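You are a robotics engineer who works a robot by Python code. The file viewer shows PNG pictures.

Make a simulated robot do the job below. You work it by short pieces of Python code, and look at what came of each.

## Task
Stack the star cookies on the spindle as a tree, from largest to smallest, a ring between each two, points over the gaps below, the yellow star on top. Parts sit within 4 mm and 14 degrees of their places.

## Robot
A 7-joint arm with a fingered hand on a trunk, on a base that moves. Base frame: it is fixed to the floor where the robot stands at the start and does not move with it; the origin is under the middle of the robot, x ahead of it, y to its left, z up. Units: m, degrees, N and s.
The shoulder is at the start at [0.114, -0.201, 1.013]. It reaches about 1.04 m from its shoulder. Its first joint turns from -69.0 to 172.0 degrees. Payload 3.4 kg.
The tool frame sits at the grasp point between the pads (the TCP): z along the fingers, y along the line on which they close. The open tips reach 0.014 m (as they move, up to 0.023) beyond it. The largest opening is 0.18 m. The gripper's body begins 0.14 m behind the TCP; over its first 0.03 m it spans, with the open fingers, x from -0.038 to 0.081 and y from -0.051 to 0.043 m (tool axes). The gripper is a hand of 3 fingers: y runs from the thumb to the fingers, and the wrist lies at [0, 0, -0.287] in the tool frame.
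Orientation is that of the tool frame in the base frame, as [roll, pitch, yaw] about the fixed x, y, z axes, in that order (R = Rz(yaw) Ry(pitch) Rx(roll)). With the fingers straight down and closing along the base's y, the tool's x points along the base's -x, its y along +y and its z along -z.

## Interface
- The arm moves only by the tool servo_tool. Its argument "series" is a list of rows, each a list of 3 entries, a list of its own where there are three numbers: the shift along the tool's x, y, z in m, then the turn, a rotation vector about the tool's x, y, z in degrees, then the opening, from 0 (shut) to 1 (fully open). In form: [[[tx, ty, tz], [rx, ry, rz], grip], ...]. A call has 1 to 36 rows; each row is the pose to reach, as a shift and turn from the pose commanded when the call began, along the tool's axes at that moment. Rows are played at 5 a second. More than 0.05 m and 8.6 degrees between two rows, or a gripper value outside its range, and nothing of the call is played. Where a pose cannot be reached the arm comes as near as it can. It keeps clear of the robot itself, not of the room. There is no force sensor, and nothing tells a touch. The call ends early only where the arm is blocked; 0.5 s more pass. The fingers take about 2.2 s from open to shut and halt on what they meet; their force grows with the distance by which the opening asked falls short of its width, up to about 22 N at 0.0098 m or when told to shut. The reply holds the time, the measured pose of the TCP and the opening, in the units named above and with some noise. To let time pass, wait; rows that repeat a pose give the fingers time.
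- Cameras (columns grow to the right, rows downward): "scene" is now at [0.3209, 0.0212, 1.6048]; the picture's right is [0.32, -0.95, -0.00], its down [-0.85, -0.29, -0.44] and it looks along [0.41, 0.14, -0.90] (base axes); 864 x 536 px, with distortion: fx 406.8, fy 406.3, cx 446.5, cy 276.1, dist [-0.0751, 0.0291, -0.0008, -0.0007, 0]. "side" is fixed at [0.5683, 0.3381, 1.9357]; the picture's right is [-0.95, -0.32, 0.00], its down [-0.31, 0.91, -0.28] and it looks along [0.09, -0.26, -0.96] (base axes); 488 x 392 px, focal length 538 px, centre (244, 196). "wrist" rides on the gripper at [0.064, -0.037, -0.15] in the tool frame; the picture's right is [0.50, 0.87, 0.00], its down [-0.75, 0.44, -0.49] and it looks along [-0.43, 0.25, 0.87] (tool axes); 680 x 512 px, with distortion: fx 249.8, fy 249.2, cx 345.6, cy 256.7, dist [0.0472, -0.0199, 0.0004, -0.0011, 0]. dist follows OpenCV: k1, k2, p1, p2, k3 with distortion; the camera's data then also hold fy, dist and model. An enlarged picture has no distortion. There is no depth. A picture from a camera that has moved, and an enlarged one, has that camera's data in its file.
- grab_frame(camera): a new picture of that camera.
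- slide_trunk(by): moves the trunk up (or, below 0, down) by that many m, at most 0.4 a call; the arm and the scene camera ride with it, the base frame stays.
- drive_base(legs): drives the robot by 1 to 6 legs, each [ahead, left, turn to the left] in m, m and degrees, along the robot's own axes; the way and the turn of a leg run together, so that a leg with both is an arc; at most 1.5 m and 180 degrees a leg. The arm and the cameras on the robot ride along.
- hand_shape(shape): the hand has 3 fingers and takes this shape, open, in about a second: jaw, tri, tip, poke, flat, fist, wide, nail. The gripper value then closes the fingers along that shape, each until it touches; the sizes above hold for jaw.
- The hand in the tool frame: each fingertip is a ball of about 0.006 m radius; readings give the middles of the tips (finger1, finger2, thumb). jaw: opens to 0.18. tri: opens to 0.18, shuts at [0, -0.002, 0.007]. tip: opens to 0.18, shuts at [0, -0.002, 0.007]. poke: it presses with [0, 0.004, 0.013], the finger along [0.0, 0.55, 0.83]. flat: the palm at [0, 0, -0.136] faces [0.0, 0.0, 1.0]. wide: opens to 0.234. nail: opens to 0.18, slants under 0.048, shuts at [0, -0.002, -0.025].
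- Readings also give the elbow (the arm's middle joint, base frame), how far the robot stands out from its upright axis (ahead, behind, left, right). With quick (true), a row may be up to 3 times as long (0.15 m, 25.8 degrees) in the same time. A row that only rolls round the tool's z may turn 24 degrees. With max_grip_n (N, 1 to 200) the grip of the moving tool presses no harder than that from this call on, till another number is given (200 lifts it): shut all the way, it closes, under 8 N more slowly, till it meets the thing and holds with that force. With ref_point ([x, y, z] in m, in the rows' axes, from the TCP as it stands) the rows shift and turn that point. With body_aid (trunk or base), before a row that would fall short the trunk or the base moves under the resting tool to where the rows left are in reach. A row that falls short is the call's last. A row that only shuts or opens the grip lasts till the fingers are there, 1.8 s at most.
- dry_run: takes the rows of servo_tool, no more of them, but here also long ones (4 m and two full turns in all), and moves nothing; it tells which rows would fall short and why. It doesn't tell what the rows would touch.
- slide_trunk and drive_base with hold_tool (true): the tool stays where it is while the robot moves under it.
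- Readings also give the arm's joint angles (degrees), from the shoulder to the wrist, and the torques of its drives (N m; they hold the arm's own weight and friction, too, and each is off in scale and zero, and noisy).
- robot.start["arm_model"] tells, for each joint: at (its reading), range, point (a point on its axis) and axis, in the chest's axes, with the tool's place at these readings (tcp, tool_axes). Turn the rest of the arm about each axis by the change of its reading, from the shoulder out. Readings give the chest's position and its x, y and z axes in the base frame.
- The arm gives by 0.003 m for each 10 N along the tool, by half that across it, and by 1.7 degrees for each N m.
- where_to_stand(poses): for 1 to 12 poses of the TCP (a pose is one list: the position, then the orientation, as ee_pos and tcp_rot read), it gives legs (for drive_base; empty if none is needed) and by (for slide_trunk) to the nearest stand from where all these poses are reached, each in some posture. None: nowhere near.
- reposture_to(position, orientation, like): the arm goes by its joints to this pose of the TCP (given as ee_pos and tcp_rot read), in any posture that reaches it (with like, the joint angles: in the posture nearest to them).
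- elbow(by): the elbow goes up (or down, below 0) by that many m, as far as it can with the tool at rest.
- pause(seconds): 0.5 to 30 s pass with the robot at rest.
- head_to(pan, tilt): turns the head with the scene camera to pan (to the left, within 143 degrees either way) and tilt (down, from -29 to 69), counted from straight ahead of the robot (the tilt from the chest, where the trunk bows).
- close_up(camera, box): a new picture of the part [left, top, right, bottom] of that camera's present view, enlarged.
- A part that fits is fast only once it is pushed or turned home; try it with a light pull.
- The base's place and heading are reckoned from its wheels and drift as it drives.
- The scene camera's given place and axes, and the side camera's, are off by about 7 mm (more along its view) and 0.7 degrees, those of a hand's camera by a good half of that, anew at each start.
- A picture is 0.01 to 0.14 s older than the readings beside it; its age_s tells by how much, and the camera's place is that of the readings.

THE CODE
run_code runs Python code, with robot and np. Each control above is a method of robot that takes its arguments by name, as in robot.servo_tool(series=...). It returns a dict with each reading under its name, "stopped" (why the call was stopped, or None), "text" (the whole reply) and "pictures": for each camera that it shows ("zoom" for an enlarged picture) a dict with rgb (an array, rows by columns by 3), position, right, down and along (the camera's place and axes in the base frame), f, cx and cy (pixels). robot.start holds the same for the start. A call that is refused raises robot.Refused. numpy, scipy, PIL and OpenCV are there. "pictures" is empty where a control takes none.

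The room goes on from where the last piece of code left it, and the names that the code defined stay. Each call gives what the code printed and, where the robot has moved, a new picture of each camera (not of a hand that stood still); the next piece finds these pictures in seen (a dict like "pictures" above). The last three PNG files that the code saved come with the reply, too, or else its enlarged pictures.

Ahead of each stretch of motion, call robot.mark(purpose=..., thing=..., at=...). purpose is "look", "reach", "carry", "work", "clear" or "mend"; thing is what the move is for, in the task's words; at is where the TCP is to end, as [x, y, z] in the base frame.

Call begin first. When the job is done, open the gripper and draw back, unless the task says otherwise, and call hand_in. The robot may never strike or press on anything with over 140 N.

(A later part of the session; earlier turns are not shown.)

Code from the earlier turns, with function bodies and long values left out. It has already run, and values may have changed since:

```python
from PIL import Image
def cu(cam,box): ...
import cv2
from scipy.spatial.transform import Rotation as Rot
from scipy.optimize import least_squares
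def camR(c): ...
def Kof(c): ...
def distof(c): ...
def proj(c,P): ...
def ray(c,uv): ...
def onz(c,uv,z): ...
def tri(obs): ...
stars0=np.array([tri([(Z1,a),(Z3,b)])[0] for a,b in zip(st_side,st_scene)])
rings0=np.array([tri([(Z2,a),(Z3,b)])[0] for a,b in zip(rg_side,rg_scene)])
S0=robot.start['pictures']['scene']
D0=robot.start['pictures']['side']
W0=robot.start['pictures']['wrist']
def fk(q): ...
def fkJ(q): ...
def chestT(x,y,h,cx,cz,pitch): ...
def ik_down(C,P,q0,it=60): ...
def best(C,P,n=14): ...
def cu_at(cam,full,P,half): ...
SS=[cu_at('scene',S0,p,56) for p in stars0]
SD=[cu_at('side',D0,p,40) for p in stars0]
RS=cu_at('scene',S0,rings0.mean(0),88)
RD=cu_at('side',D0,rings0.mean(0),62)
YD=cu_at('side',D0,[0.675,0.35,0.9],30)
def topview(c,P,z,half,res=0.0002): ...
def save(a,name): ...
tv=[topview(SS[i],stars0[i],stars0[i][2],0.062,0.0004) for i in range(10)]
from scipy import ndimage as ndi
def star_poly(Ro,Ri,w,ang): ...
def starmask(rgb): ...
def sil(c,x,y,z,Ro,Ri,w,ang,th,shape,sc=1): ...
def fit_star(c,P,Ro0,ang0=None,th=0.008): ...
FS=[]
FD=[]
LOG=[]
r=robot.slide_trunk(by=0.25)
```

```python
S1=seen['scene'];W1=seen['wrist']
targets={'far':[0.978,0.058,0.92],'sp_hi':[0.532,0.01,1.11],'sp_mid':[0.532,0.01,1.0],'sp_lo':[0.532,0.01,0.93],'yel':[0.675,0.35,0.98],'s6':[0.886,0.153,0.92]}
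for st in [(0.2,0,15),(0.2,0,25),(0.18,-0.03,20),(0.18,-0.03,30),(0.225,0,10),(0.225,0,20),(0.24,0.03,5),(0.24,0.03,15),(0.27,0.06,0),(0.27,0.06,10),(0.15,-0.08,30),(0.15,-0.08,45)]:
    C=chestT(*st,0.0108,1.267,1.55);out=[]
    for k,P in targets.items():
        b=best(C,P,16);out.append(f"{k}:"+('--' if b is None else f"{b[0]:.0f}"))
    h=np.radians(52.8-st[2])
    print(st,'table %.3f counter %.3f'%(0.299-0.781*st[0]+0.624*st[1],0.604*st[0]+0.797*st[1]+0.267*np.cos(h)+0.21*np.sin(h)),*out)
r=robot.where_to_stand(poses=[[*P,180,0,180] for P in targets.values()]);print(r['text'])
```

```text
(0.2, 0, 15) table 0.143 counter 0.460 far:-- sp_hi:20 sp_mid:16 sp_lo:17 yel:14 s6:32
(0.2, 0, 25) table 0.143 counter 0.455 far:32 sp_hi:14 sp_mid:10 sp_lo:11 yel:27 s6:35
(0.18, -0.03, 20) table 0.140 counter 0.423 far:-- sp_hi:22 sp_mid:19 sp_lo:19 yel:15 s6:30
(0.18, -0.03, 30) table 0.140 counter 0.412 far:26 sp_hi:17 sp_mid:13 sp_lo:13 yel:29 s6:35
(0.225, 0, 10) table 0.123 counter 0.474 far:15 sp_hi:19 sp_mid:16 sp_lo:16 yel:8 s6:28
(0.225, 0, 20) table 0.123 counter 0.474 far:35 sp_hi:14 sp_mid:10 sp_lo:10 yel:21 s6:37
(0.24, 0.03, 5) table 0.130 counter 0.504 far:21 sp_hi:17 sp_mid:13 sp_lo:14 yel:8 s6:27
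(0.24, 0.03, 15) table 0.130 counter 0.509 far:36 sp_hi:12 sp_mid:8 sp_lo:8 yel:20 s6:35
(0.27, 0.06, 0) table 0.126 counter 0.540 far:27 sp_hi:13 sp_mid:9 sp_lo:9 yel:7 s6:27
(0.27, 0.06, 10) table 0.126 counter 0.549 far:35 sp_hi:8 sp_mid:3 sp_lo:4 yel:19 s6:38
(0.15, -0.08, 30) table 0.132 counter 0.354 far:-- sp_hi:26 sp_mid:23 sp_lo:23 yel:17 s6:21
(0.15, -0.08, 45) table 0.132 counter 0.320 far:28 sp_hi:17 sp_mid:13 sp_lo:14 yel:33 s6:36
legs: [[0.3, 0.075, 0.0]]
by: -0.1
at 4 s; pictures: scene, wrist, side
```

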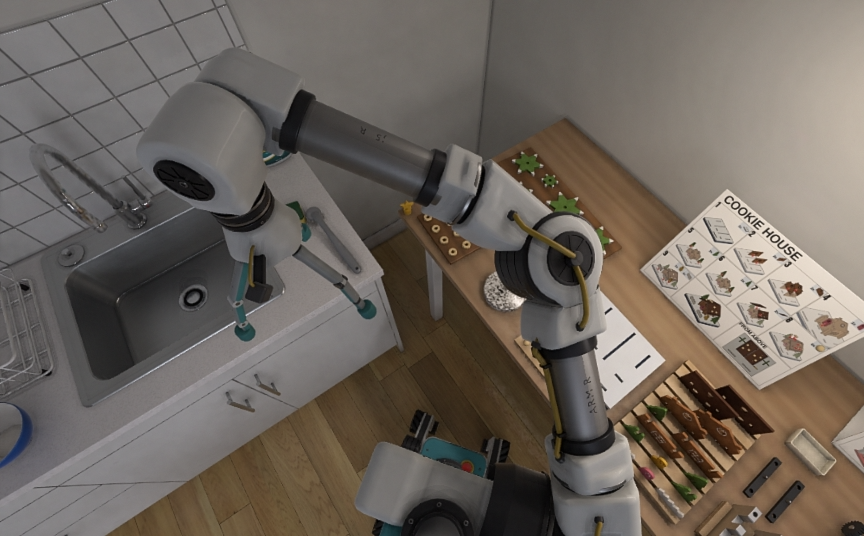

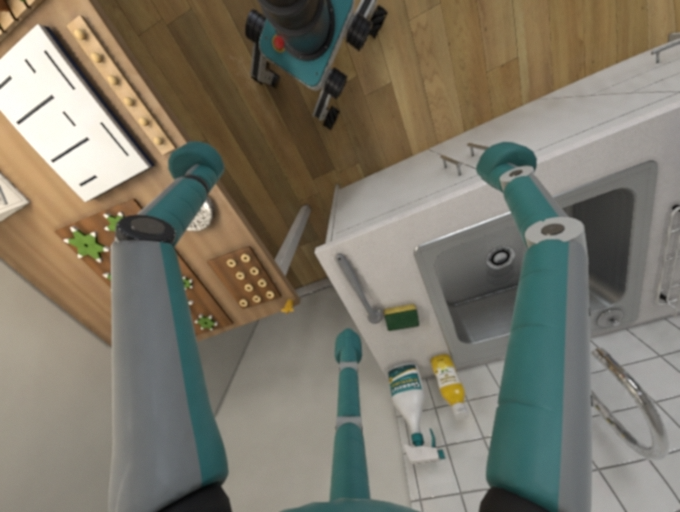

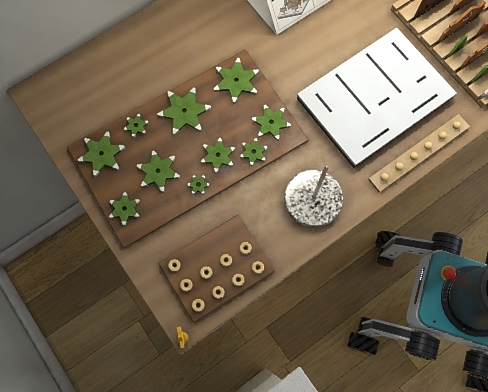

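```python
def Rdown(yaw): return Rot.from_euler('xyz',[180,0,yaw],degrees=True).as_matrix()
def pose(p,R):
    T=np.eye(4);T[:3,:3]=R;T[:3,3]=p;return T
def meas(r): return pose(r['ee_pos'],Rot.from_euler('xyz',r['tcp_rot'],degrees=True).as_matrix())
def row(T0_,T,g):
    D=np.linalg.inv(T0_)@T
    return [D[:3,3].tolist(),np.degrees(Rot.from_matrix(D[:3,:3]).as_rotvec()).tolist(),float(g)]
cur=meas(LOG[-1])
def virt(st,P,yaw):
    Rz=Rot.from_euler('z',-st[2],degrees=True).as_matrix()
    return pose(Rz@(np.array(P)-[st[0],st[1],0]),Rdown(yaw-st[2]))
for st in [(0.2,0,24),(0.19,-0.015,26)]:
    C=chestT(*st,0.0108,1.267,1.55)
    for k,P in targets.items():
        b=best(C,P,16);q=b[1].copy();q[6]=0;T=C@fk(q)[0]
        print(k,np.round(q),'elbow',b[2][3],'yaw at j7=0',np.degrees(np.arctan2(T[1,0],T[0,0])).round())
    for yaw in (90,):
        seq=[([0.848,-0.087,1.15],yaw+30),([0.848,-0.087,0.9],yaw),([0.7,0,1.12],yaw),(targets['sp_hi'],yaw),(targets['sp_lo'],yaw),(targets['sp_hi'],yaw),([0.8,0.04,1.1],yaw),(targets['far'],yaw),([0.8,0.2,1.0],yaw),(targets['yel'],yaw)]
        r=robot.dry_run(series=[row(cur,virt(st,P,y),1) for P,y in seq]);print(st,yaw,r['text'])
```

```text
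far [  94.   25. -116.   33.  -68.   79.    0.] elbow [ 0.6915 -0.1473  1.2661] yaw at j7=0 -60.0
sp_hi [107.  51. -84. 129. -71.  97.   0.] elbow [ 0.655  -0.3206  1.3414] yaw at j7=0 15.0
sp_mid [ 85.  51. -79. 133. -89.  97.   0.] elbow [ 0.6629 -0.3188  1.2417] yaw at j7=0 16.0
sp_lo [ 114.   44. -125.  133.  -90.   66.    0.] elbow [ 0.6617 -0.2889  1.3627] yaw at j7=0 17.0
yel [ 94.   3. -95.  60. -86.  87.   0.] elbow [ 0.6542 -0.006   1.2807] yaw at j7=0 -9.0
s6 [  95.   23. -110.   52.  -76.   77.    0.] elbow [ 0.6906 -0.1377  1.2767] yaw at j7=0 -40.0
(0.2, 0, 24) 90 every row is in reach
fingertips at the last pose, as now bent (base frame): [[0.654, 0.184, 0.977], [0.586, 0.032, 0.976], [0.489, 0.167, 0.976]]
far [  92.   24. -111.   28.  -71.   80.    0.] elbow [ 0.6859 -0.1416  1.2559] yaw at j7=0 -61.0
sp_hi [118.  51. -97. 128. -69.  91.   0.] elbow [ 0.6408 -0.3299  1.381 ] yaw at j7=0 12.0
sp_mid [ 81.  50. -75. 132. -90. 100.   0.] elbow [ 0.6629 -0.3165  1.2274] yaw at j7=0 16.0
sp_lo [ 109.   47. -119.  131.  -91.   70.    0.] elbow [ 0.6638 -0.2984  1.3392] yaw at j7=0 17.0
yel [ 93.   3. -92.  57. -88.  89.   0.] elbow [ 0.6445 -0.0055  1.2735] yaw at j7=0 -10.0
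s6 [  92.   24. -105.   48.  -80.   80.    0.] elbow [ 0.6855 -0.1368  1.2638] yaw at j7=0 -40.0
(0.19, -0.015, 26) 90 every row is in reach
fingertips at the last pose, as now bent (base frame): [[0.675, 0.17, 0.977], [0.603, 0.021, 0.976], [0.51, 0.159, 0.976]]
at 4 s; pictures: scene, wrist, side
```

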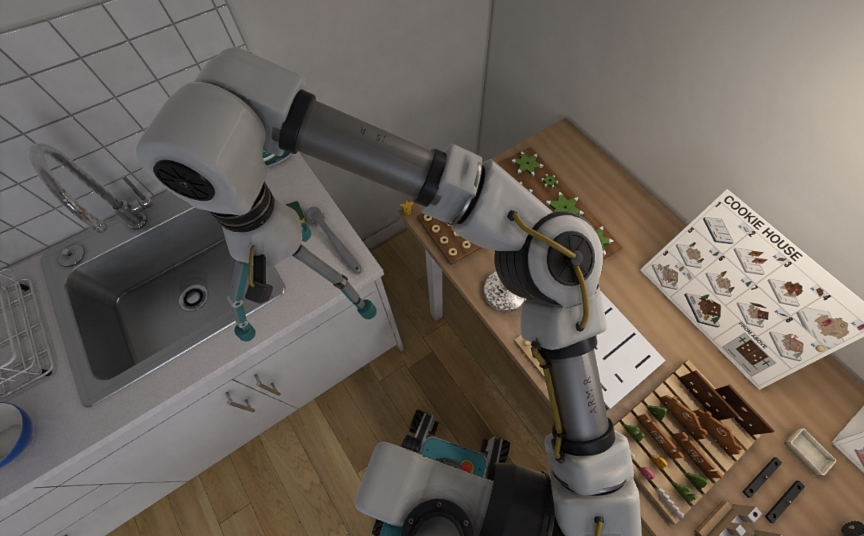

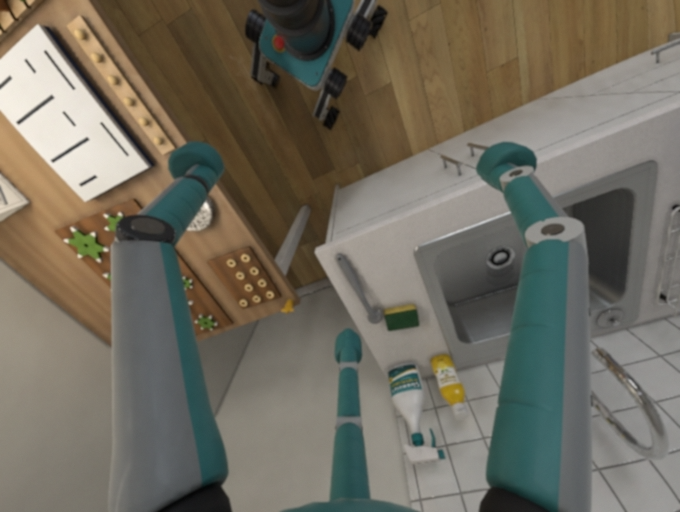

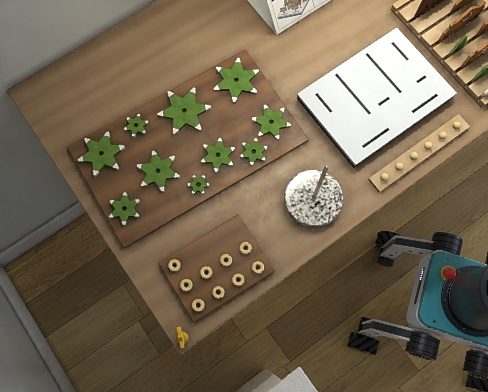

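```python
print('sheet TL',tri([(S0,(833,207)),(S1,(727,190))]))
TL=tri([(S0,(833,207)),(S1,(727,190))])[0]
print('sheet BL',tri([(S0,(684,318)),(S1,(641,270))]))
print('sheet TR',onz(S1,[(863,272)],TL[2]))
print('rack',onz(S1,[(690,360),(770,430)],0.93))
print({a:b for a,b in S1.items() if a!='rgb'})
```

```text
sheet TL (array([ 0.8441, -0.4254,  1.1169]), [np.float64(0.0011992410701452375), np.float64(0.0011992410701446425)])
sheet BL (array([ 0.7312, -0.3426,  0.8495]), [np.float64(0.0012764273865483087), np.float64(0.001276427386548671)])
sheet TR [[ 0.7095 -0.7223  1.1169]]
rack [[ 0.4695 -0.4586  0.93  ]
 [ 0.3612 -0.6499  0.93  ]]
{'position': array([0.0584, 0.0212, 1.8749]), 'right': array([ 0.3197, -0.9475, -0.0007]), 'down': array([-0.8514, -0.2869, -0.4391]), 'along': array([ 0.4159,  0.1409, -0.8984]), 'f': 406.8, 'cx': 446.5, 'cy': 276.1, 'fy': 406.3, 'dist': array([-0.0751,  0.0291, -0.0008, -0.0007,  0.    ]), 'model': 'radial', 'age_s': 0.098}
at 4 s; pictures: none, as the robot has not moved
```

```python
th=np.radians(24);M=np.array([[np.sin(th),-(1-np.cos(th))],[1-np.cos(th),np.sin(th)]])/th
al=np.linalg.solve(M,[0.198,0.0]);print(al)
r=robot.drive_base(legs=[[float(al[0]),float(al[1]),24.0]]);print(r['text']);LOG.append(r)
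```

```text
[ 0.1951 -0.0415]
clock: 5.6
ee_pos: [0.278, 0.3517, 1.3358]
tcp_rot: [-179.9, -0.2, -155.6]
finger_gap: 0.1799
shape: jaw
fingertips: [[0.0828, 0.0478, 0.0067], [-0.0831, 0.0478, 0.0068], [0.0002, -0.096, 0.0064]]
joint angles: [125.8, -23.4, -62.7, 62.4, -65.7, 113.5, -171.3]
joint torques: [15.46, 8.14, 7.75, -2.43, 0.88, 0.09, -0.07]
elbow: [0.479, 0.1003, 1.4732]
trunk travel left (down, up): [-0.373, 0.169]
robot x, y, heading: [0.1983, 0.0004, 24.1]
stands out: [0.386, 0.283, 0.347, 0.278]
chest position: [0.207, 0.0016, 1.2663]
chest axes: [[0.9107, 0.4122, -0.0276], [-0.4124, 0.911, -0.0001], [0.0251, 0.0115, 0.9996]]
head pan, tilt: [18.6, 63.8]
at 6 s; pictures: scene, wrist, side
```

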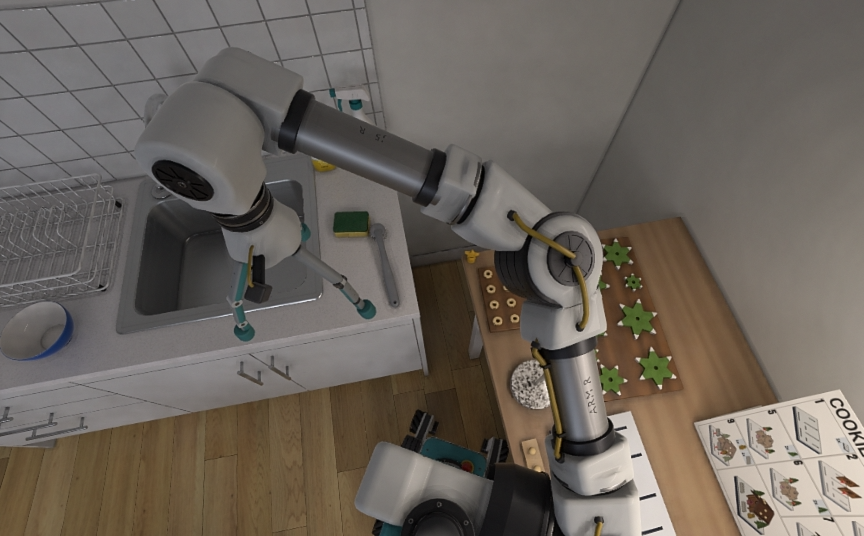

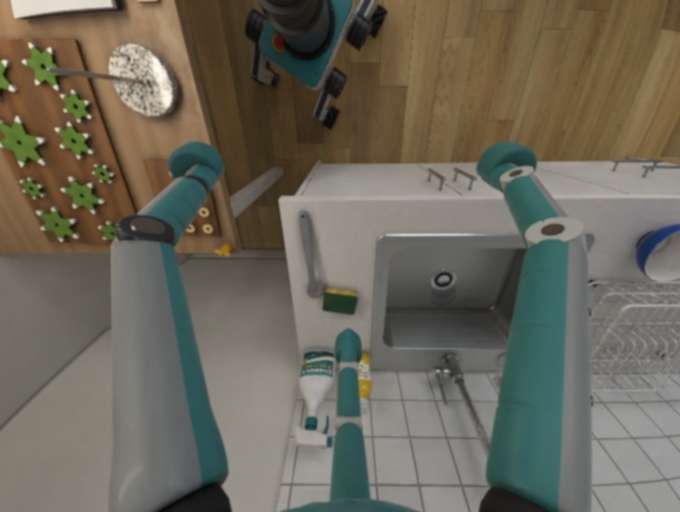

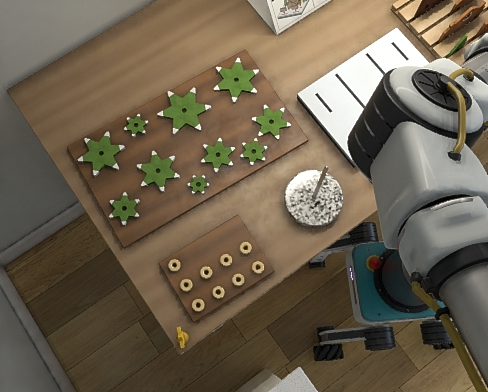

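```python
W2=seen['wrist'];S2=seen['scene'];r=LOG[-1];Tm=meas(r)
tips=(Tm[:3,:3]@np.array(r['fingertips']).T).T+Tm[:3,3]
def circ(c,P,rad,im,col=(255,0,0)):
    d=P-c['position'];d/=np.linalg.norm(d);a=np.cross(d,[0.3,0.5,0.8]);a/=np.linalg.norm(a);b=np.cross(d,a)
    t=np.linspace(0,2*np.pi,40);uv=proj(c,P+rad*(np.outer(np.cos(t),a)+np.outer(np.sin(t),b)))
    cv2.polylines(im,[np.round(uv*16).astype(np.int32)],True,col,1,cv2.LINE_AA,4)
ims=[]
for c in (cu('scene',[210,200,400,350]),cu('wrist',[420,110,600,260]),cu('wrist',[280,300,420,420])):
    im=np.ascontiguousarray(c['rgb']).copy()
    for p in tips: circ(c,p,0.006,im)
    ims.append(im)
for i,im in enumerate(ims): save(im,'abc'[i]+'.png')
```

```text
at 6 s; pictures: a.png, b.png, c.png
```

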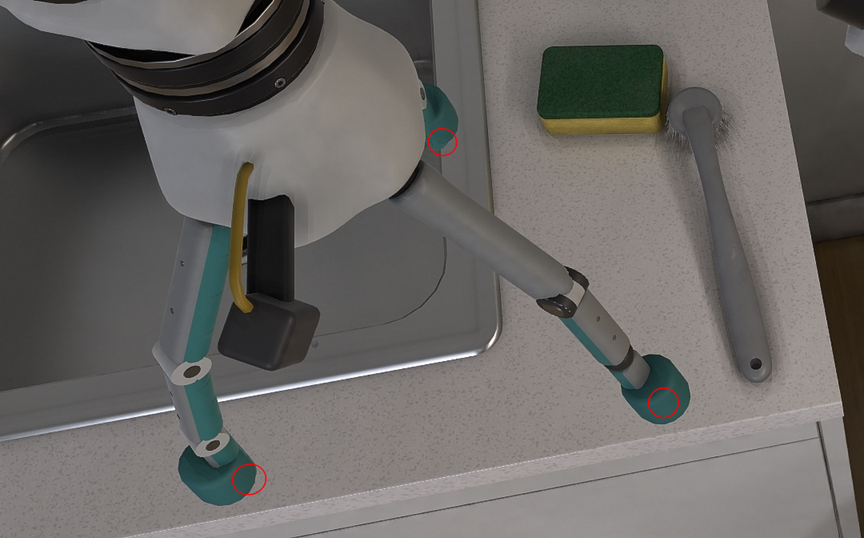

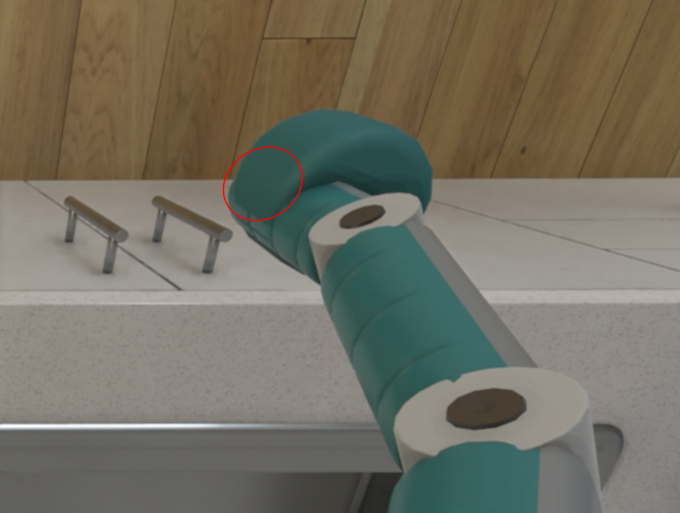

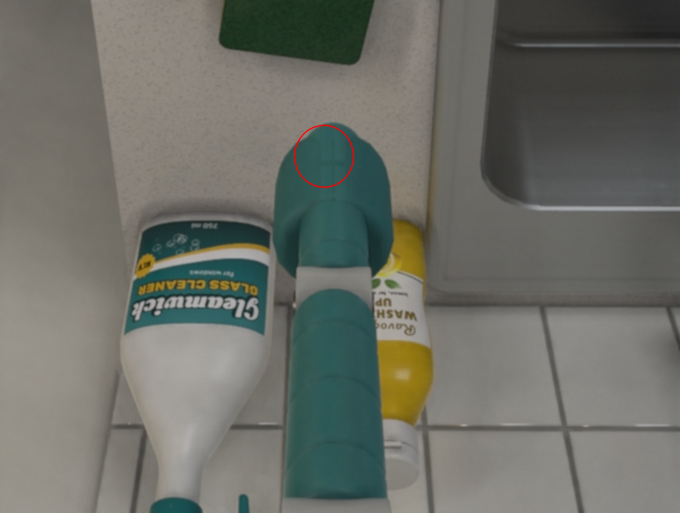

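```python
a=cu('scene',[215,295,275,350]);b=cu('scene',[335,280,395,330]);c=cu('wrist',[150,125,250,215])
save(np.hstack([a['rgb'][:,150:750],b['rgb'][:,150:750]]),'a.png');save(c['rgb'],'b.png')
```

```text
at 6 s; pictures: a.png, b.png
```

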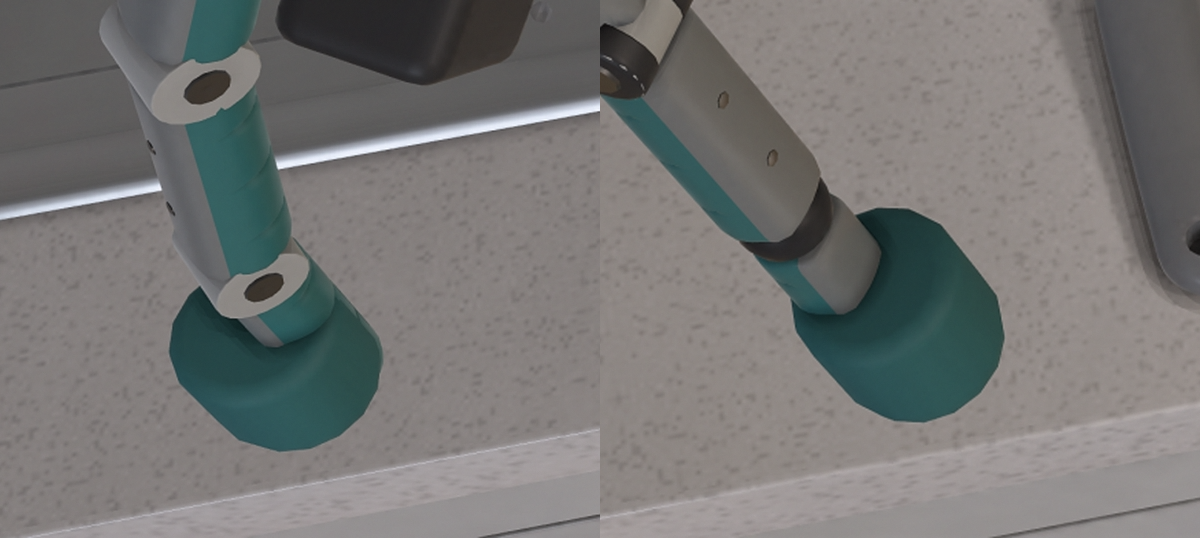

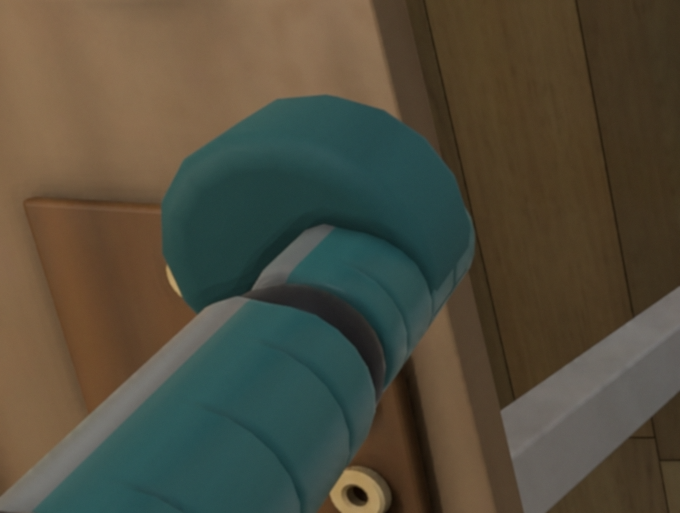

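```python
from scipy.spatial.transform import Slerp
ST={'cmd':meas(LOG[-1]),'g':1.0}
def yaw_of(T): return np.degrees(np.arctan2(T[1,0],T[0,0]))
def plan(wps,yaw=None,g=None,v=0.22,acc=0.5,rnd=0.04,vend=None,gspan=(0,1),yspan=(0,1),R=None):
    """wps: positions after the present one; rounded corners; returns list of (T,g)"""
    T0_=ST['cmd'];P=[T0_[:3,3]]+[np.array(w,float) for w in wps]
    pts=[P[0]]
    rn=rnd if hasattr(rnd,'__len__') else [rnd]*len(P)
    for i in range(1,len(P)-1):
        a,b,c=P[i-1],P[i],P[i+1];la,lc=np.linalg.norm(b-a),np.linalg.norm(c-b)
        r1=min(rn[i-1],la*(0.5 if i>1 else 0.9));r2=min(rn[i-1],lc*(0.5 if i<len(P)-2 else 0.9))
        s=b+(a-b)/la*r1;e=b+(c-b)/lc*r2
        for t in np.linspace(0,1,12): pts.append((1-t)**2*s+2*t*(1-t)*b+t*t*e)
    pts.append(P[-1]);pts=np.array(pts)
    s=np.r_[0,np.cumsum(np.linalg.norm(np.diff(pts,axis=0),axis=1)+1e-9)];L=s[-1]
    R0=T0_[:3,:3];R1=R if R is not None else (R0 if yaw is None else Rdown(yaw))
    rv=Rot.from_matrix(R0.T@R1).as_rotvec();g1=ST['g'] if g is None else g
    u=np.linspace(0,1,801);ss=u*L
    sm=lambda x,sp:(lambda y:0.5*y+0.5*y*y*(3-2*y))(np.clip((x-sp[0])/(sp[1]-sp[0]),0,1))
    fy=sm(u,yspan);fg=np.clip((u-gspan[0])/(gspan[1]-gspan[0]),0,1)
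    mid=(ss[1:]+ss[:-1])/2
    vv=np.minimum(v,np.minimum(np.sqrt(2*acc*mid),np.sqrt(2*acc*(L-mid))))+1e-4
    if vend is not None: vv=np.minimum(vv,np.sqrt(vend[0]**2+2*acc*np.maximum(L-mid-vend[1],0)))
    dt=np.maximum(np.diff(ss)/vv,np.diff(fy)*np.degrees(np.linalg.norm(rv))/40.0)
    dt=np.maximum(dt,np.diff(fg)*abs(g1-ST['g'])*2.4)
    tt=np.r_[0,np.cumsum(dt)];n=max(1,int(np.ceil(tt[-1]/0.2)))
    out=[]
    for k in range(1,n+1):
        uk=np.interp(k/n*tt[-1],tt,u)
        p=np.array([np.interp(uk*L,s,pts[:,j]) for j in range(3)])
        out.append((pose(p,R0@Rot.from_rotvec(rv*np.interp(uk,u,fy)).as_matrix()),ST['g']+(g1-ST['g'])*np.interp(uk,u,fg)))
    return out
def play(seq,dry=False,**kw):
    rows=[row(ST['cmd'],T,g) for T,g in seq]
    if dry: return robot.dry_run(series=rows)['text']
    r=robot.servo_tool(series=rows,**kw);LOG.append(r)
    ST['cmd']=seq[-1][0].copy();ST['g']=seq[-1][1];r['cmd']=ST['cmd'].copy();r['g']=ST['g']
    Tm=meas(r);d=(Tm[:3,3]-ST['cmd'][:3,3])*1e3;dr=np.degrees(Rot.from_matrix(Tm[:3,:3]@ST['cmd'][:3,:3].T).as_rotvec())
    print(f"t={r['clock']} rows={len(rows)} pos={r['ee_pos']} rot={r['tcp_rot']} err mm={np.round(d,1)} deg={np.round(dr,2)} gap={r['finger_gap']} stopped={r['stopped']}")
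    print('   tips',r['fingertips'],'q',r['joint angles'],'tq',r['joint torques'],'elbow',r['elbow'],'chest',r['chest position'])
    extra=[l for l in r['text'].split('\n') if l.split(':')[0] not in r]
    if extra: print('   !!',extra)
    return r
seq=plan([[0.62,0.14,1.16]],yaw=140,g=0.45)
print(len(seq),play(seq,dry=True))
r=play(seq);print(r['text']);print(r['pictures'].keys())
```

```text
13 every row is in reach
fingertips at the last pose, as now bent (base frame): [[0.586, 0.229, 1.155], [0.713, 0.122, 1.155], [0.557, 0.065, 1.155]]
t=9.2 rows=13 pos=[0.6185, 0.1389, 1.1606] rot=[-179.8, -0.2, 140.0] err mm=[-1.5 -1.1  0.6] deg=[-0.02  0.28  0.  ] gap=0.081 stopped=None
   tips [[0.0405, 0.0236, 0.0072], [-0.0406, 0.0227, 0.007], [0.0001, -0.0473, 0.0072]] q [113.0, 32.5, -90.7, 99.7, -70.0, 97.6, -137.1] tq [22.94, -2.05, 9.62, -2.34, 0.91, 0.04, -0.03] elbow [0.6729, -0.2043, 1.3921] chest [0.2098, -0.0015, 1.2677]
clock: 9.2
ee_pos: [0.6185, 0.1389, 1.1606]
tcp_rot: [-179.8, -0.2, 140.0]
finger_gap: 0.081
shape: jaw
fingertips: [[0.0405, 0.0236, 0.0072], [-0.0406, 0.0227, 0.007], [0.0001, -0.0473, 0.0072]]
joint angles: [113.0, 32.5, -90.7, 99.7, -70.0, 97.6, -137.1]
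joint torques: [22.94, -2.05, 9.62, -2.34, 0.91, 0.04, -0.03]
elbow: [0.6729, -0.2043, 1.3921]
joints allow a turn about the tool's z of: [330.0, -30.0]
trunk travel left (down, up): [-0.373, 0.169]
robot x, y, heading: [0.1982, 0.0004, 24.0]
stands out: [0.554, 0.282, 0.258, 0.453]
chest position: [0.2098, -0.0015, 1.2677]
chest axes: [[0.9107, 0.4122, -0.0276], [-0.4123, 0.9111, 0.0033], [0.0265, 0.0083, 0.9996]]
head pan, tilt: [18.6, 63.8]
dict_keys([])
at 9 s; pictures: scene, wrist, side
```

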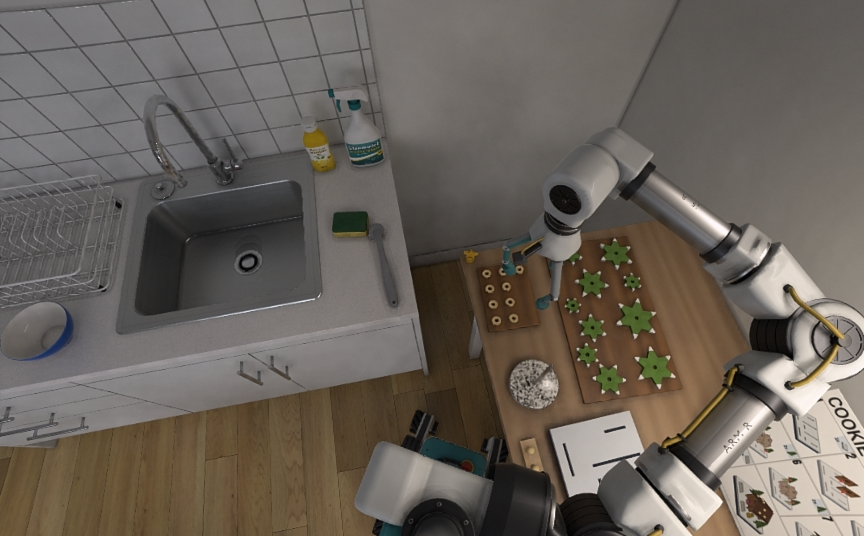

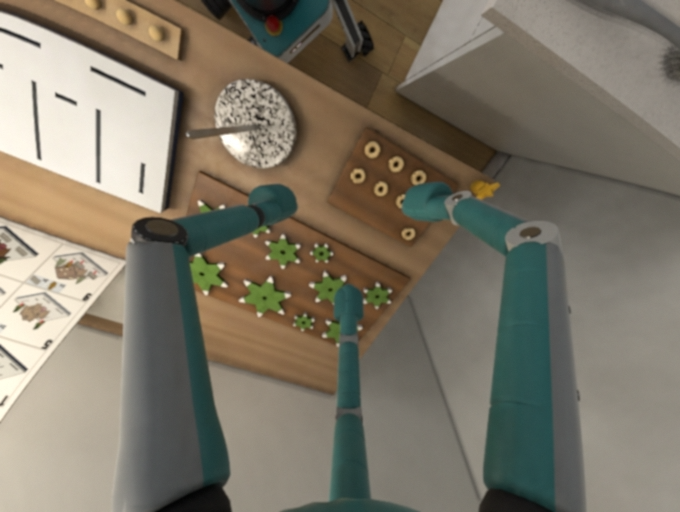

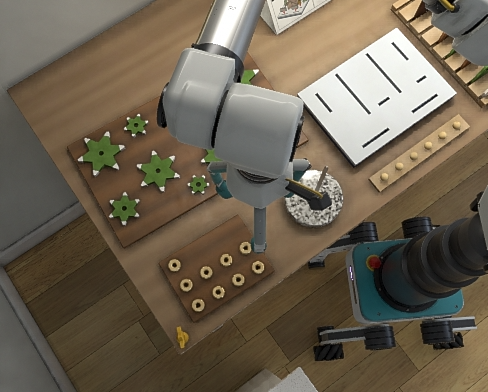

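```python
def camT(c): return pose(c['position'],camR(c).T)
W3=seen['wrist'];S3=seen['scene'];D3=seen['side']
for k in range(4):
    g=robot.grab_frame(camera='wrist');c=g['pictures']['wrist'];print(c['position'],c['along'],c['right'],[x for x in g.keys() if x not in('pictures','text')][:6])
print(np.linalg.inv(meas(LOG[-1]))@camT(W3));print(np.linalg.inv(meas(LOG[1]))@camT(W2));print(np.linalg.inv(meas(robot.start))@camT(W0))
V={}
V['w3']=[cu('wrist',[170,60,320,180]),cu('wrist',[335,125,455,250]),cu('wrist',[175,215,345,340]),cu('wrist',[280,235,410,345]),cu('wrist',[440,150,530,220])]
V['s3']=[cu('scene',[490,345,590,415]),cu('scene',[455,240,555,335]),cu('scene',[555,230,685,320]),cu('scene',[560,300,700,400])]
V['w2']=[W2]
for i in range(3): save(V['w3'][i]['rgb'],'abc'[i]+'.png')
```

```text
[0.5475 0.1523 1.3121] [ 0.4815 -0.0852 -0.8723] [0.175  0.9846 0.0004] ['stopped', 'taken']
[0.5475 0.1523 1.3121] [ 0.4815 -0.0852 -0.8723] [0.175  0.9846 0.0004] ['stopped', 'taken']
[0.5475 0.1523 1.3121] [ 0.4815 -0.0852 -0.8723] [0.175  0.9846 0.0004] ['stopped', 'taken']
[0.5475 0.1523 1.3121] [ 0.4815 -0.0852 -0.8723] [0.175  0.9846 0.0004] ['stopped', 'taken']
[[ 0.4988 -0.7544 -0.4267  0.0635]
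 [ 0.8667  0.4332  0.2473 -0.0359]
 [-0.0017 -0.4931  0.8699 -0.1512]
 [ 0.      0.      0.      1.    ]]
[[ 0.4993 -0.7551 -0.4249  0.0633]
 [ 0.8664  0.4343  0.2465 -0.0375]
 [-0.0016 -0.4912  0.871  -0.1515]
 [ 0.      0.      0.      1.    ]]
[[ 0.5002 -0.7539 -0.4259  0.0635]
 [ 0.8659  0.4362  0.2449 -0.0366]
 [ 0.0012 -0.4912  0.871  -0.151 ]
 [ 0.      0.      0.      1.    ]]
at 9 s; pictures: a.png, b.png, c.png
```

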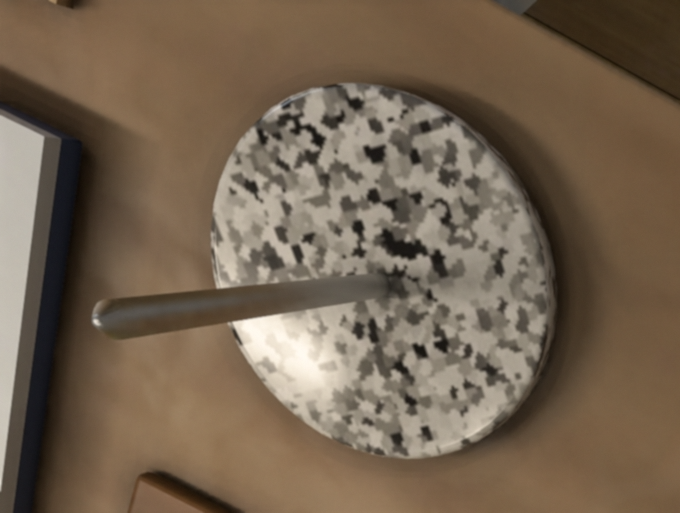

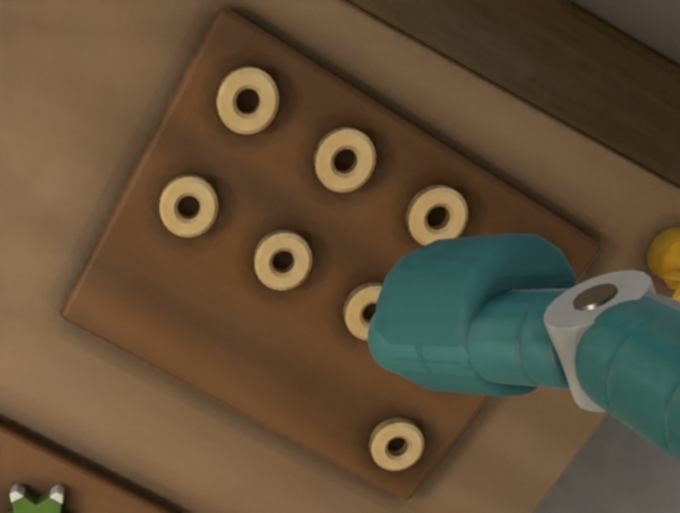

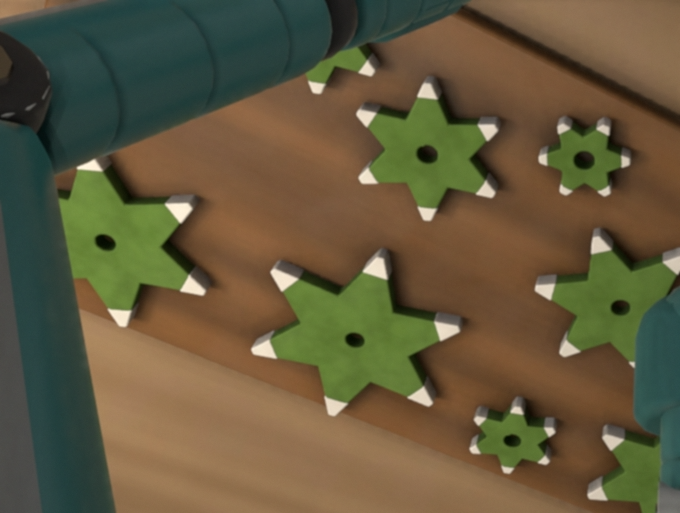

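```python
r=LOG[-1];Tm=meas(r)
tips=(Tm[:3,:3]@np.array(r['fingertips']).T).T+Tm[:3,3]
ims=[]
for c in (cu('scene',[490,230,590,320]),cu('wrist',[150,160,310,270]),cu('wrist',[290,265,410,365])):
    im=np.ascontiguousarray(c['rgb']).copy()
    for p in tips: circ(c,p,0.006,im)
    ims.append(im)
for i,im in enumerate(ims): save(im,'abc'[i]+'.png')
```

```text
at 9 s; pictures: a.png, b.png, c.png
```

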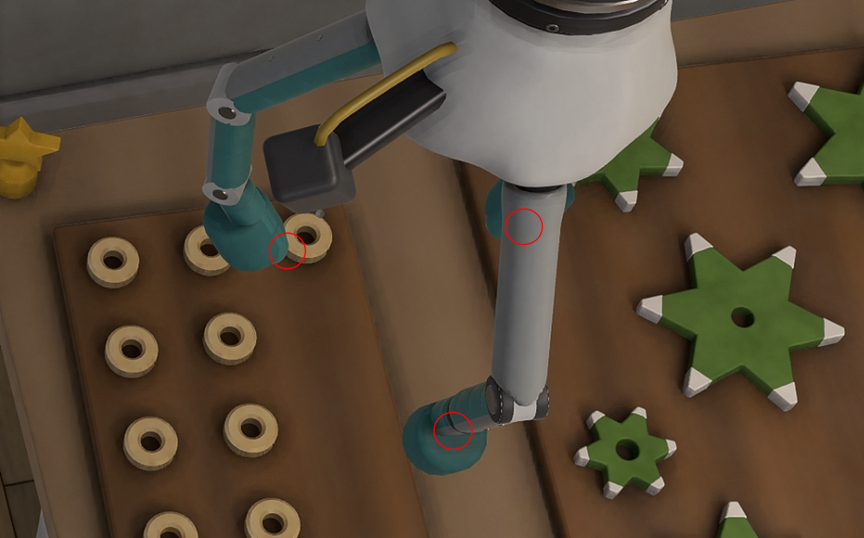

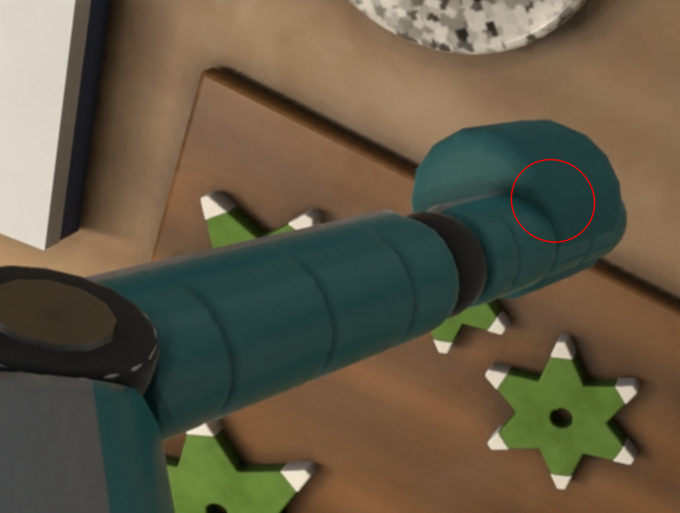

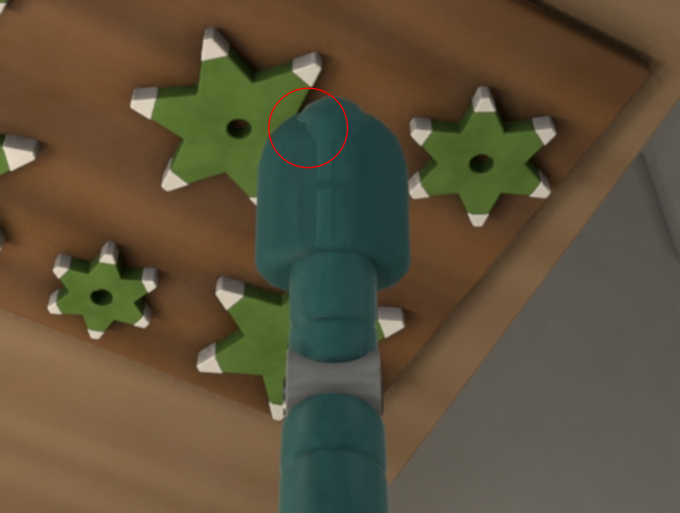

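```python
def local_top(c,P,half,res):
    return topview(c,P,P[2],half,res)
def top2xy(P,half,res,rc):
    n=int(2*half/res);return np.array([P[0]-(rc[0]-(n-1)/2)*res,P[1]-(rc[1]-(n-1)/2)*res,P[2]])
def inview(c,P,m=12):
    if (np.array(P)-c['position'])@c['along']<0.02: return False
    uv=proj(c,P)[0];h,w=c['rgb'].shape[:2];return m<uv[0]<w-m and m<uv[1]<h-m
def find_star_hole(c,P,search=0.016):
    res=0.0002;half=search+0.009;im=local_top(c,P,half,res).astype(np.float32)
    g=cv2.GaussianBlur(im[...,1],(0,0),1.5);r_=cv2.GaussianBlur(im[...,0],(0,0),1.5);b_=cv2.GaussianBlur(im[...,2],(0,0),1.5)
    green=((g>1.05*r_)&(g>1.35*b_)).astype(np.float32)
    yy,xx=np.mgrid[-45:46,-45:46];rr=np.hypot(xx,yy)*res
    kin=(rr<0.0042).astype(np.float32);kout=((rr>0.006)&(rr<0.0085)).astype(np.float32);kin/=kin.sum();kout/=kout.sum()
    gi=cv2.filter2D(g,-1,kin);go=cv2.filter2D(g*green,-1,kout);fr=cv2.filter2D(green,-1,kout)
    sc=(go-gi)/(go+5)*(fr>0.93);sc[:45]=0;sc[-45:]=0;sc[:,:45]=0;sc[:,-45:]=0
    rc=np.array(np.unravel_index(sc.argmax(),sc.shape),float)
    if sc.max()<0.3: return None
    for it in range(3):
        th=np.linspace(0,2*np.pi,48,endpoint=False);rs=np.arange(15,38,0.25)
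        pr=ndi.map_coordinates(g,[rc[0]+np.outer(np.cos(th),rs),rc[1]+np.outer(np.sin(th),rs)],order=1)
        k=np.gradient(ndi.gaussian_filter1d(pr,4,axis=1),axis=1).argmax(1);e=np.c_[rc[0]+np.cos(th)*rs[k],rc[1]+np.sin(th)*rs[k]]
        f=least_squares(lambda p:np.hypot(*(e-p[:2]).T)-p[2],[*rc,25],loss='soft_l1',f_scale=0.5).x;rc=f[:2]
    return top2xy(P,half,res,rc),f[2]*res
def ringmask(im):
    f=cv2.GaussianBlur(im.astype(np.float32),(0,0),1.2);r,g,b=f[...,0],f[...,1],f[...,2]
    return (g>0.735*r)&(r>g)&(b<0.72*r)&(g>45)
def find_ring(c,P,search=0.016):
    res=0.0002;half=search+0.016;im=local_top(c,P,half,res)
    m=ndi.binary_fill_holes(ndi.binary_closing(ndi.binary_opening(ringmask(im),iterations=2),iterations=3));lab,n=ndi.label(m);b=None
    for i in range(1,n+1):
        a=(lab==i);A=a.sum()*res*res;rc=np.array(ndi.center_of_mass(a));d=np.linalg.norm(rc-(m.shape[0]-1)/2)*res
        if 4.0e-4<A<6.6e-4 and d<search and (b is None or d<b[0]): b=(d,rc,A)
    return None if b is None else (top2xy(P,half,res,b[1]),np.sqrt(b[2]/np.pi))
for nm,cs in [('w3',V['w3']),('s3',V['s3']),('S0',SS+[RS]),('D0',SD+[RD])]:
    print(nm)
    for i in range(10):
        for c in (cs if nm in('w3','s3') else [cs[i]]):
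            P=np.r_[stars0[i][:2],0.89]
            if inview(c,P):
                f=find_star_hole(c,P)
                if f: print(' star',i,(f[0]-P)[:2]*1e3,round(f[1]*1e3,2));break
    for i in range(9):
        for c in (cs if nm in('w3','s3') else [cs[-1]]):
            P=np.r_[rings0[i][:2],0.886]
            if inview(c,P):
                f=find_ring(c,P)
                if f: print(' ring',i,(f[0]-P)[:2]*1e3,round(f[1]*1e3,2));break
```

```text
w3
 star 0 [ 0.8396 11.7833] 4.83
 star 1 [ 1.7193 14.5394] 4.79
 star 3 [2.1229 8.2685] 4.84
 star 5 [3.9868 8.8085] 4.87
 star 6 [2.2414 7.0296] 4.91
 star 8 [ 0.0785 10.2265] 4.68
 star 9 [3.4997 7.733 ] 4.9
 ring 0 [5.5485 6.4898] 12.99
 ring 4 [5.5218 5.806 ] 12.19
 ring 5 [6.3979 6.0625] 12.46
 ring 6 [6.6994 6.051 ] 12.42
 ring 7 [6.8204 6.3484] 12.36
 ring 8 [6.9188 5.7807] 12.25
s3
 star 0 [-5.4242  8.4196] 5.17
 star 1 [-5.6712  8.6226] 5.15
 star 2 [-6.7513  8.9506] 5.17
 star 3 [-4.5335  7.5954] 5.16
 star 4 [-4.5247  6.9331] 5.16
 star 5 [-3.7876  6.7564] 5.17
 star 7 [-3.0746  6.1564] 5.05
 star 8 [-5.5494  8.1738] 5.05
 star 9 [-4.4773  7.0587] 5.14
 ring 0 [-1.902  7.892] 12.33
 ring 2 [-2.8713  8.7785] 12.78
 ring 3 [-3.5727  8.0634] 12.72
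 ring 4 [-3.2379  8.1254] 12.72
 ring 5 [-3.0741  7.4808] 12.67
 ring 6 [-3.1727  7.8021] 12.66
 ring 7 [-3.1502  7.282 ] 12.64
 ring 8 [-3.4241  7.0632] 12.61
S0
 star 0 [-4.1628  2.5647] 5.08
 star 1 [-5.0786  4.1673] 5.07
 star 2 [-4.2831  1.2769] 5.06
 star 3 [-1.683   1.0633] 5.09
 star 4 [-2.765   2.9727] 5.09
 star 5 [-1.4353  1.401 ] 5.09
 star 6 [-0.7347  0.569 ] 5.08
 star 7 [-0.5567  1.7295] 5.02
 star 8 [-3.704   1.2393] 5.0
 star 9 [-1.089   1.2327] 5.09
 ring 0 [2.5766 2.2023] 13.02
 ring 1 [2.45   2.5749] 12.93
 ring 2 [3.1672 2.9672] 12.93
 ring 3 [1.8171 2.4245] 12.84
 ring 4 [2.5255 2.6799] 12.81
 ring 5 [2.1223 2.1845] 12.73
 ring 6 [2.3467 2.7715] 12.75
 ring 7 [1.7925 2.4045] 12.68
 ring 8 [1.8654 2.435 ] 12.67
D0
 star 0 [ 0.005  -0.4461] 5.18
 star 1 [-0.0545 -0.5552] 5.17
 star 2 [-1.4141  0.6201] 5.13
 star 3 [ 0.5616 -0.9724] 5.14
 star 4 [ 0.6324 -2.2501] 5.17
 star 5 [ 1.1576 -2.1943] 5.17
 star 6 [ 0.3796 -0.7563] 5.14
 star 7 [ 1.8323 -2.7949] 5.08
 star 8 [-0.0798 -0.4365] 5.06
 star 9 [ 0.6555 -1.7365] 5.21
at 9 s; pictures: none, as the robot has not moved
```

```python
seq=plan([[0.846,-0.078,0.965]],yaw=87.6,g=0.46)
r=play(seq)
W4=robot.grab_frame(camera='wrist')['pictures']['wrist']
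V['w4']=[cu('wrist',[255,150,435,290]),cu('wrist',[150,20,340,200]),cu('wrist',[330,20,520,200]),cu('wrist',[340,190,520,330]),cu('wrist',[180,240,340,360])]
save(V['w4'][0]['rgb'],'a.png')
```

```text
t=11.9 rows=11 pos=[0.843, -0.0813, 0.9677] rot=[-179.9, 0.0, 87.7] err mm=[-3.  -3.3  2.7] deg=[0.  0.1 0.1] gap=0.0816 stopped=None
   tips [[0.0411, 0.0234, 0.0078], [-0.0406, 0.0227, 0.007], [0.0001, -0.0473, 0.0072]] q [98.0, 59.1, -101.5, 85.4, -86.5, 84.6, -127.6] tq [21.23, -2.13, 9.98, 0.32, 0.81, -0.09, -0.02] elbow [0.6375, -0.3705, 1.2936] chest [0.2096, -0.0044, 1.2714]
at 12 s; pictures: scene, wrist, side, a.png
```

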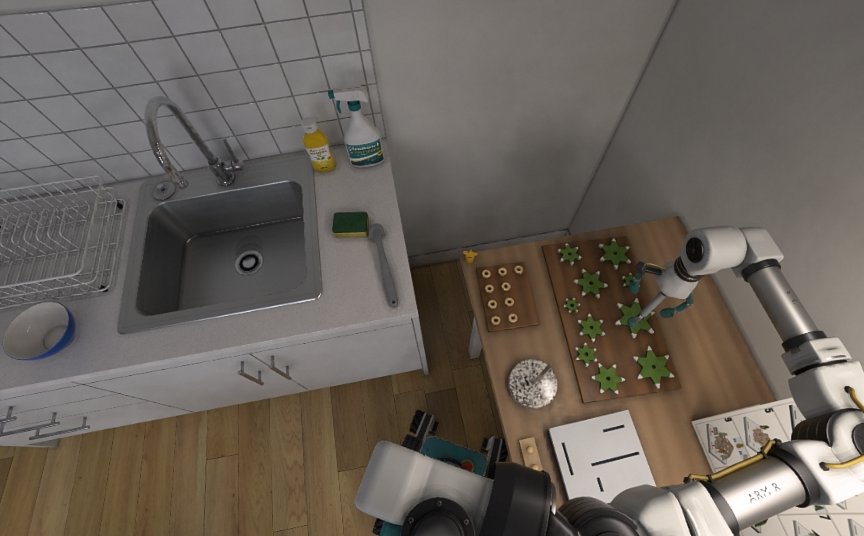

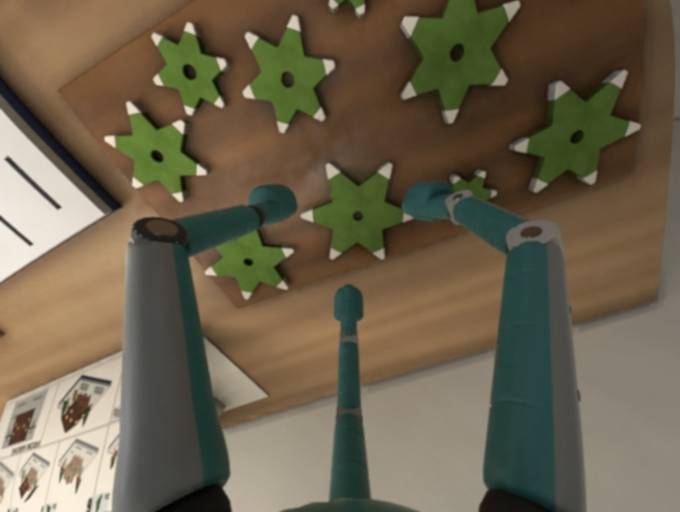

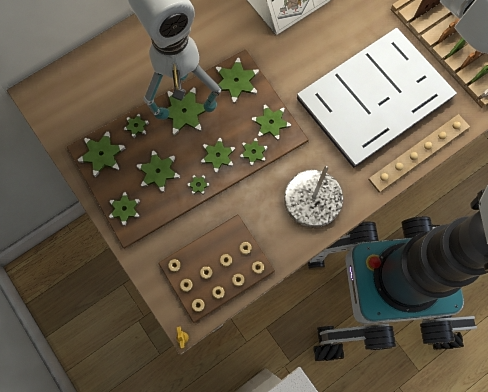

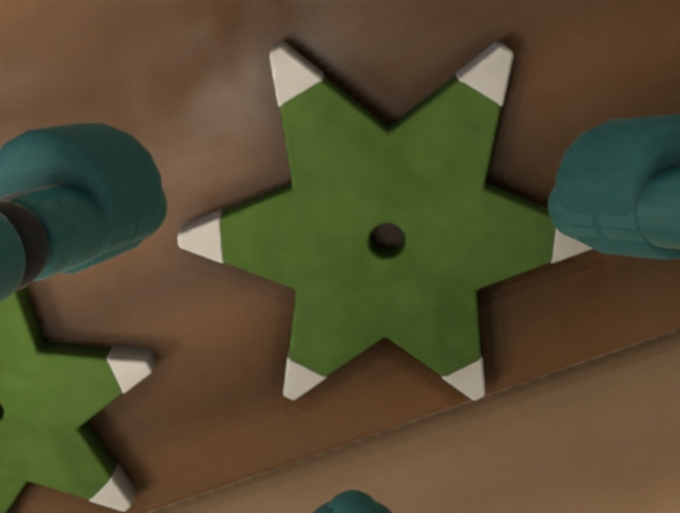

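```python
V['s4']=[cu('scene',[590,265,720,350])]
MOUNT=np.linalg.inv(meas(robot.start))@camT(W0)
Ms=[np.linalg.inv(meas(a))@camT(b) for a,b in [(robot.start,W0),(LOG[0],W1),(LOG[1],W2),(LOG[2],W3),(LOG[3],W4)]]
print(np.array([m[:3,3] for m in Ms]))
OBS=[]  # (group, camera, key, uv, sigma px)
def add_obs(group,cs,sig,stars=range(10),rings=range(9),off=(0,0),per=False):
    for i in stars:
        P=np.r_[stars0[i][:2]+off,0.89]
        for c in ([cs[i]] if per else cs):
            if inview(c,P,30):
                f=find_star_hole(c,P)
                if f and 0.0045<f[1]<0.0056: OBS.append((group,c,('s',i),proj(c,f[0])[0],sig));break
    for i in rings:
        P=np.r_[rings0[i][:2]+off,0.886]
        for c in ([cs[-1]] if per else cs):
            if inview(c,P,30):
                f=find_ring(c,P)
                if f: OBS.append((group,c,('r',i),proj(c,f[0])[0],sig*2));break
add_obs('w',V['w3'],0.0002,off=(2e-3,8e-3),rings=[4,5,6,7,8]);add_obs('w',V['w4']+[W4],0.0002,off=(2e-3,8e-3),rings=[])
add_obs('s3',V['s3'],0.0002,off=(-4e-3,8e-3));add_obs('S0',SS+[RS],0.0002,per=True);add_obs('D0',SD+[RD],0.0002,per=True)
print([(o[0],o[2]) for o in OBS if o[0]=='w'])
save(V['s3'][0]['rgb'],'a.png');save(V['s4'][0]['rgb'],'b.png')
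```

```text
[[ 0.0635 -0.0366 -0.151 ]
 [ 0.0637 -0.0358 -0.1499]
 [ 0.0633 -0.0375 -0.1515]
 [ 0.0635 -0.0359 -0.1512]
 [ 0.0647 -0.036  -0.1501]]
[('w', ('s', 0)), ('w', ('s', 1)), ('w', ('s', 3)), ('w', ('s', 5)), ('w', ('s', 6)), ('w', ('s', 8)), ('w', ('s', 9)), ('w', ('r', 4)), ('w', ('r', 5)), ('w', ('r', 6)), ('w', ('r', 7)), ('w', ('r', 8)), ('w', ('s', 0)), ('w', ('s', 1)), ('w', ('s', 2)), ('w', ('s', 5)), ('w', ('s', 7))]
at 12 s; pictures: a.png, b.png
```

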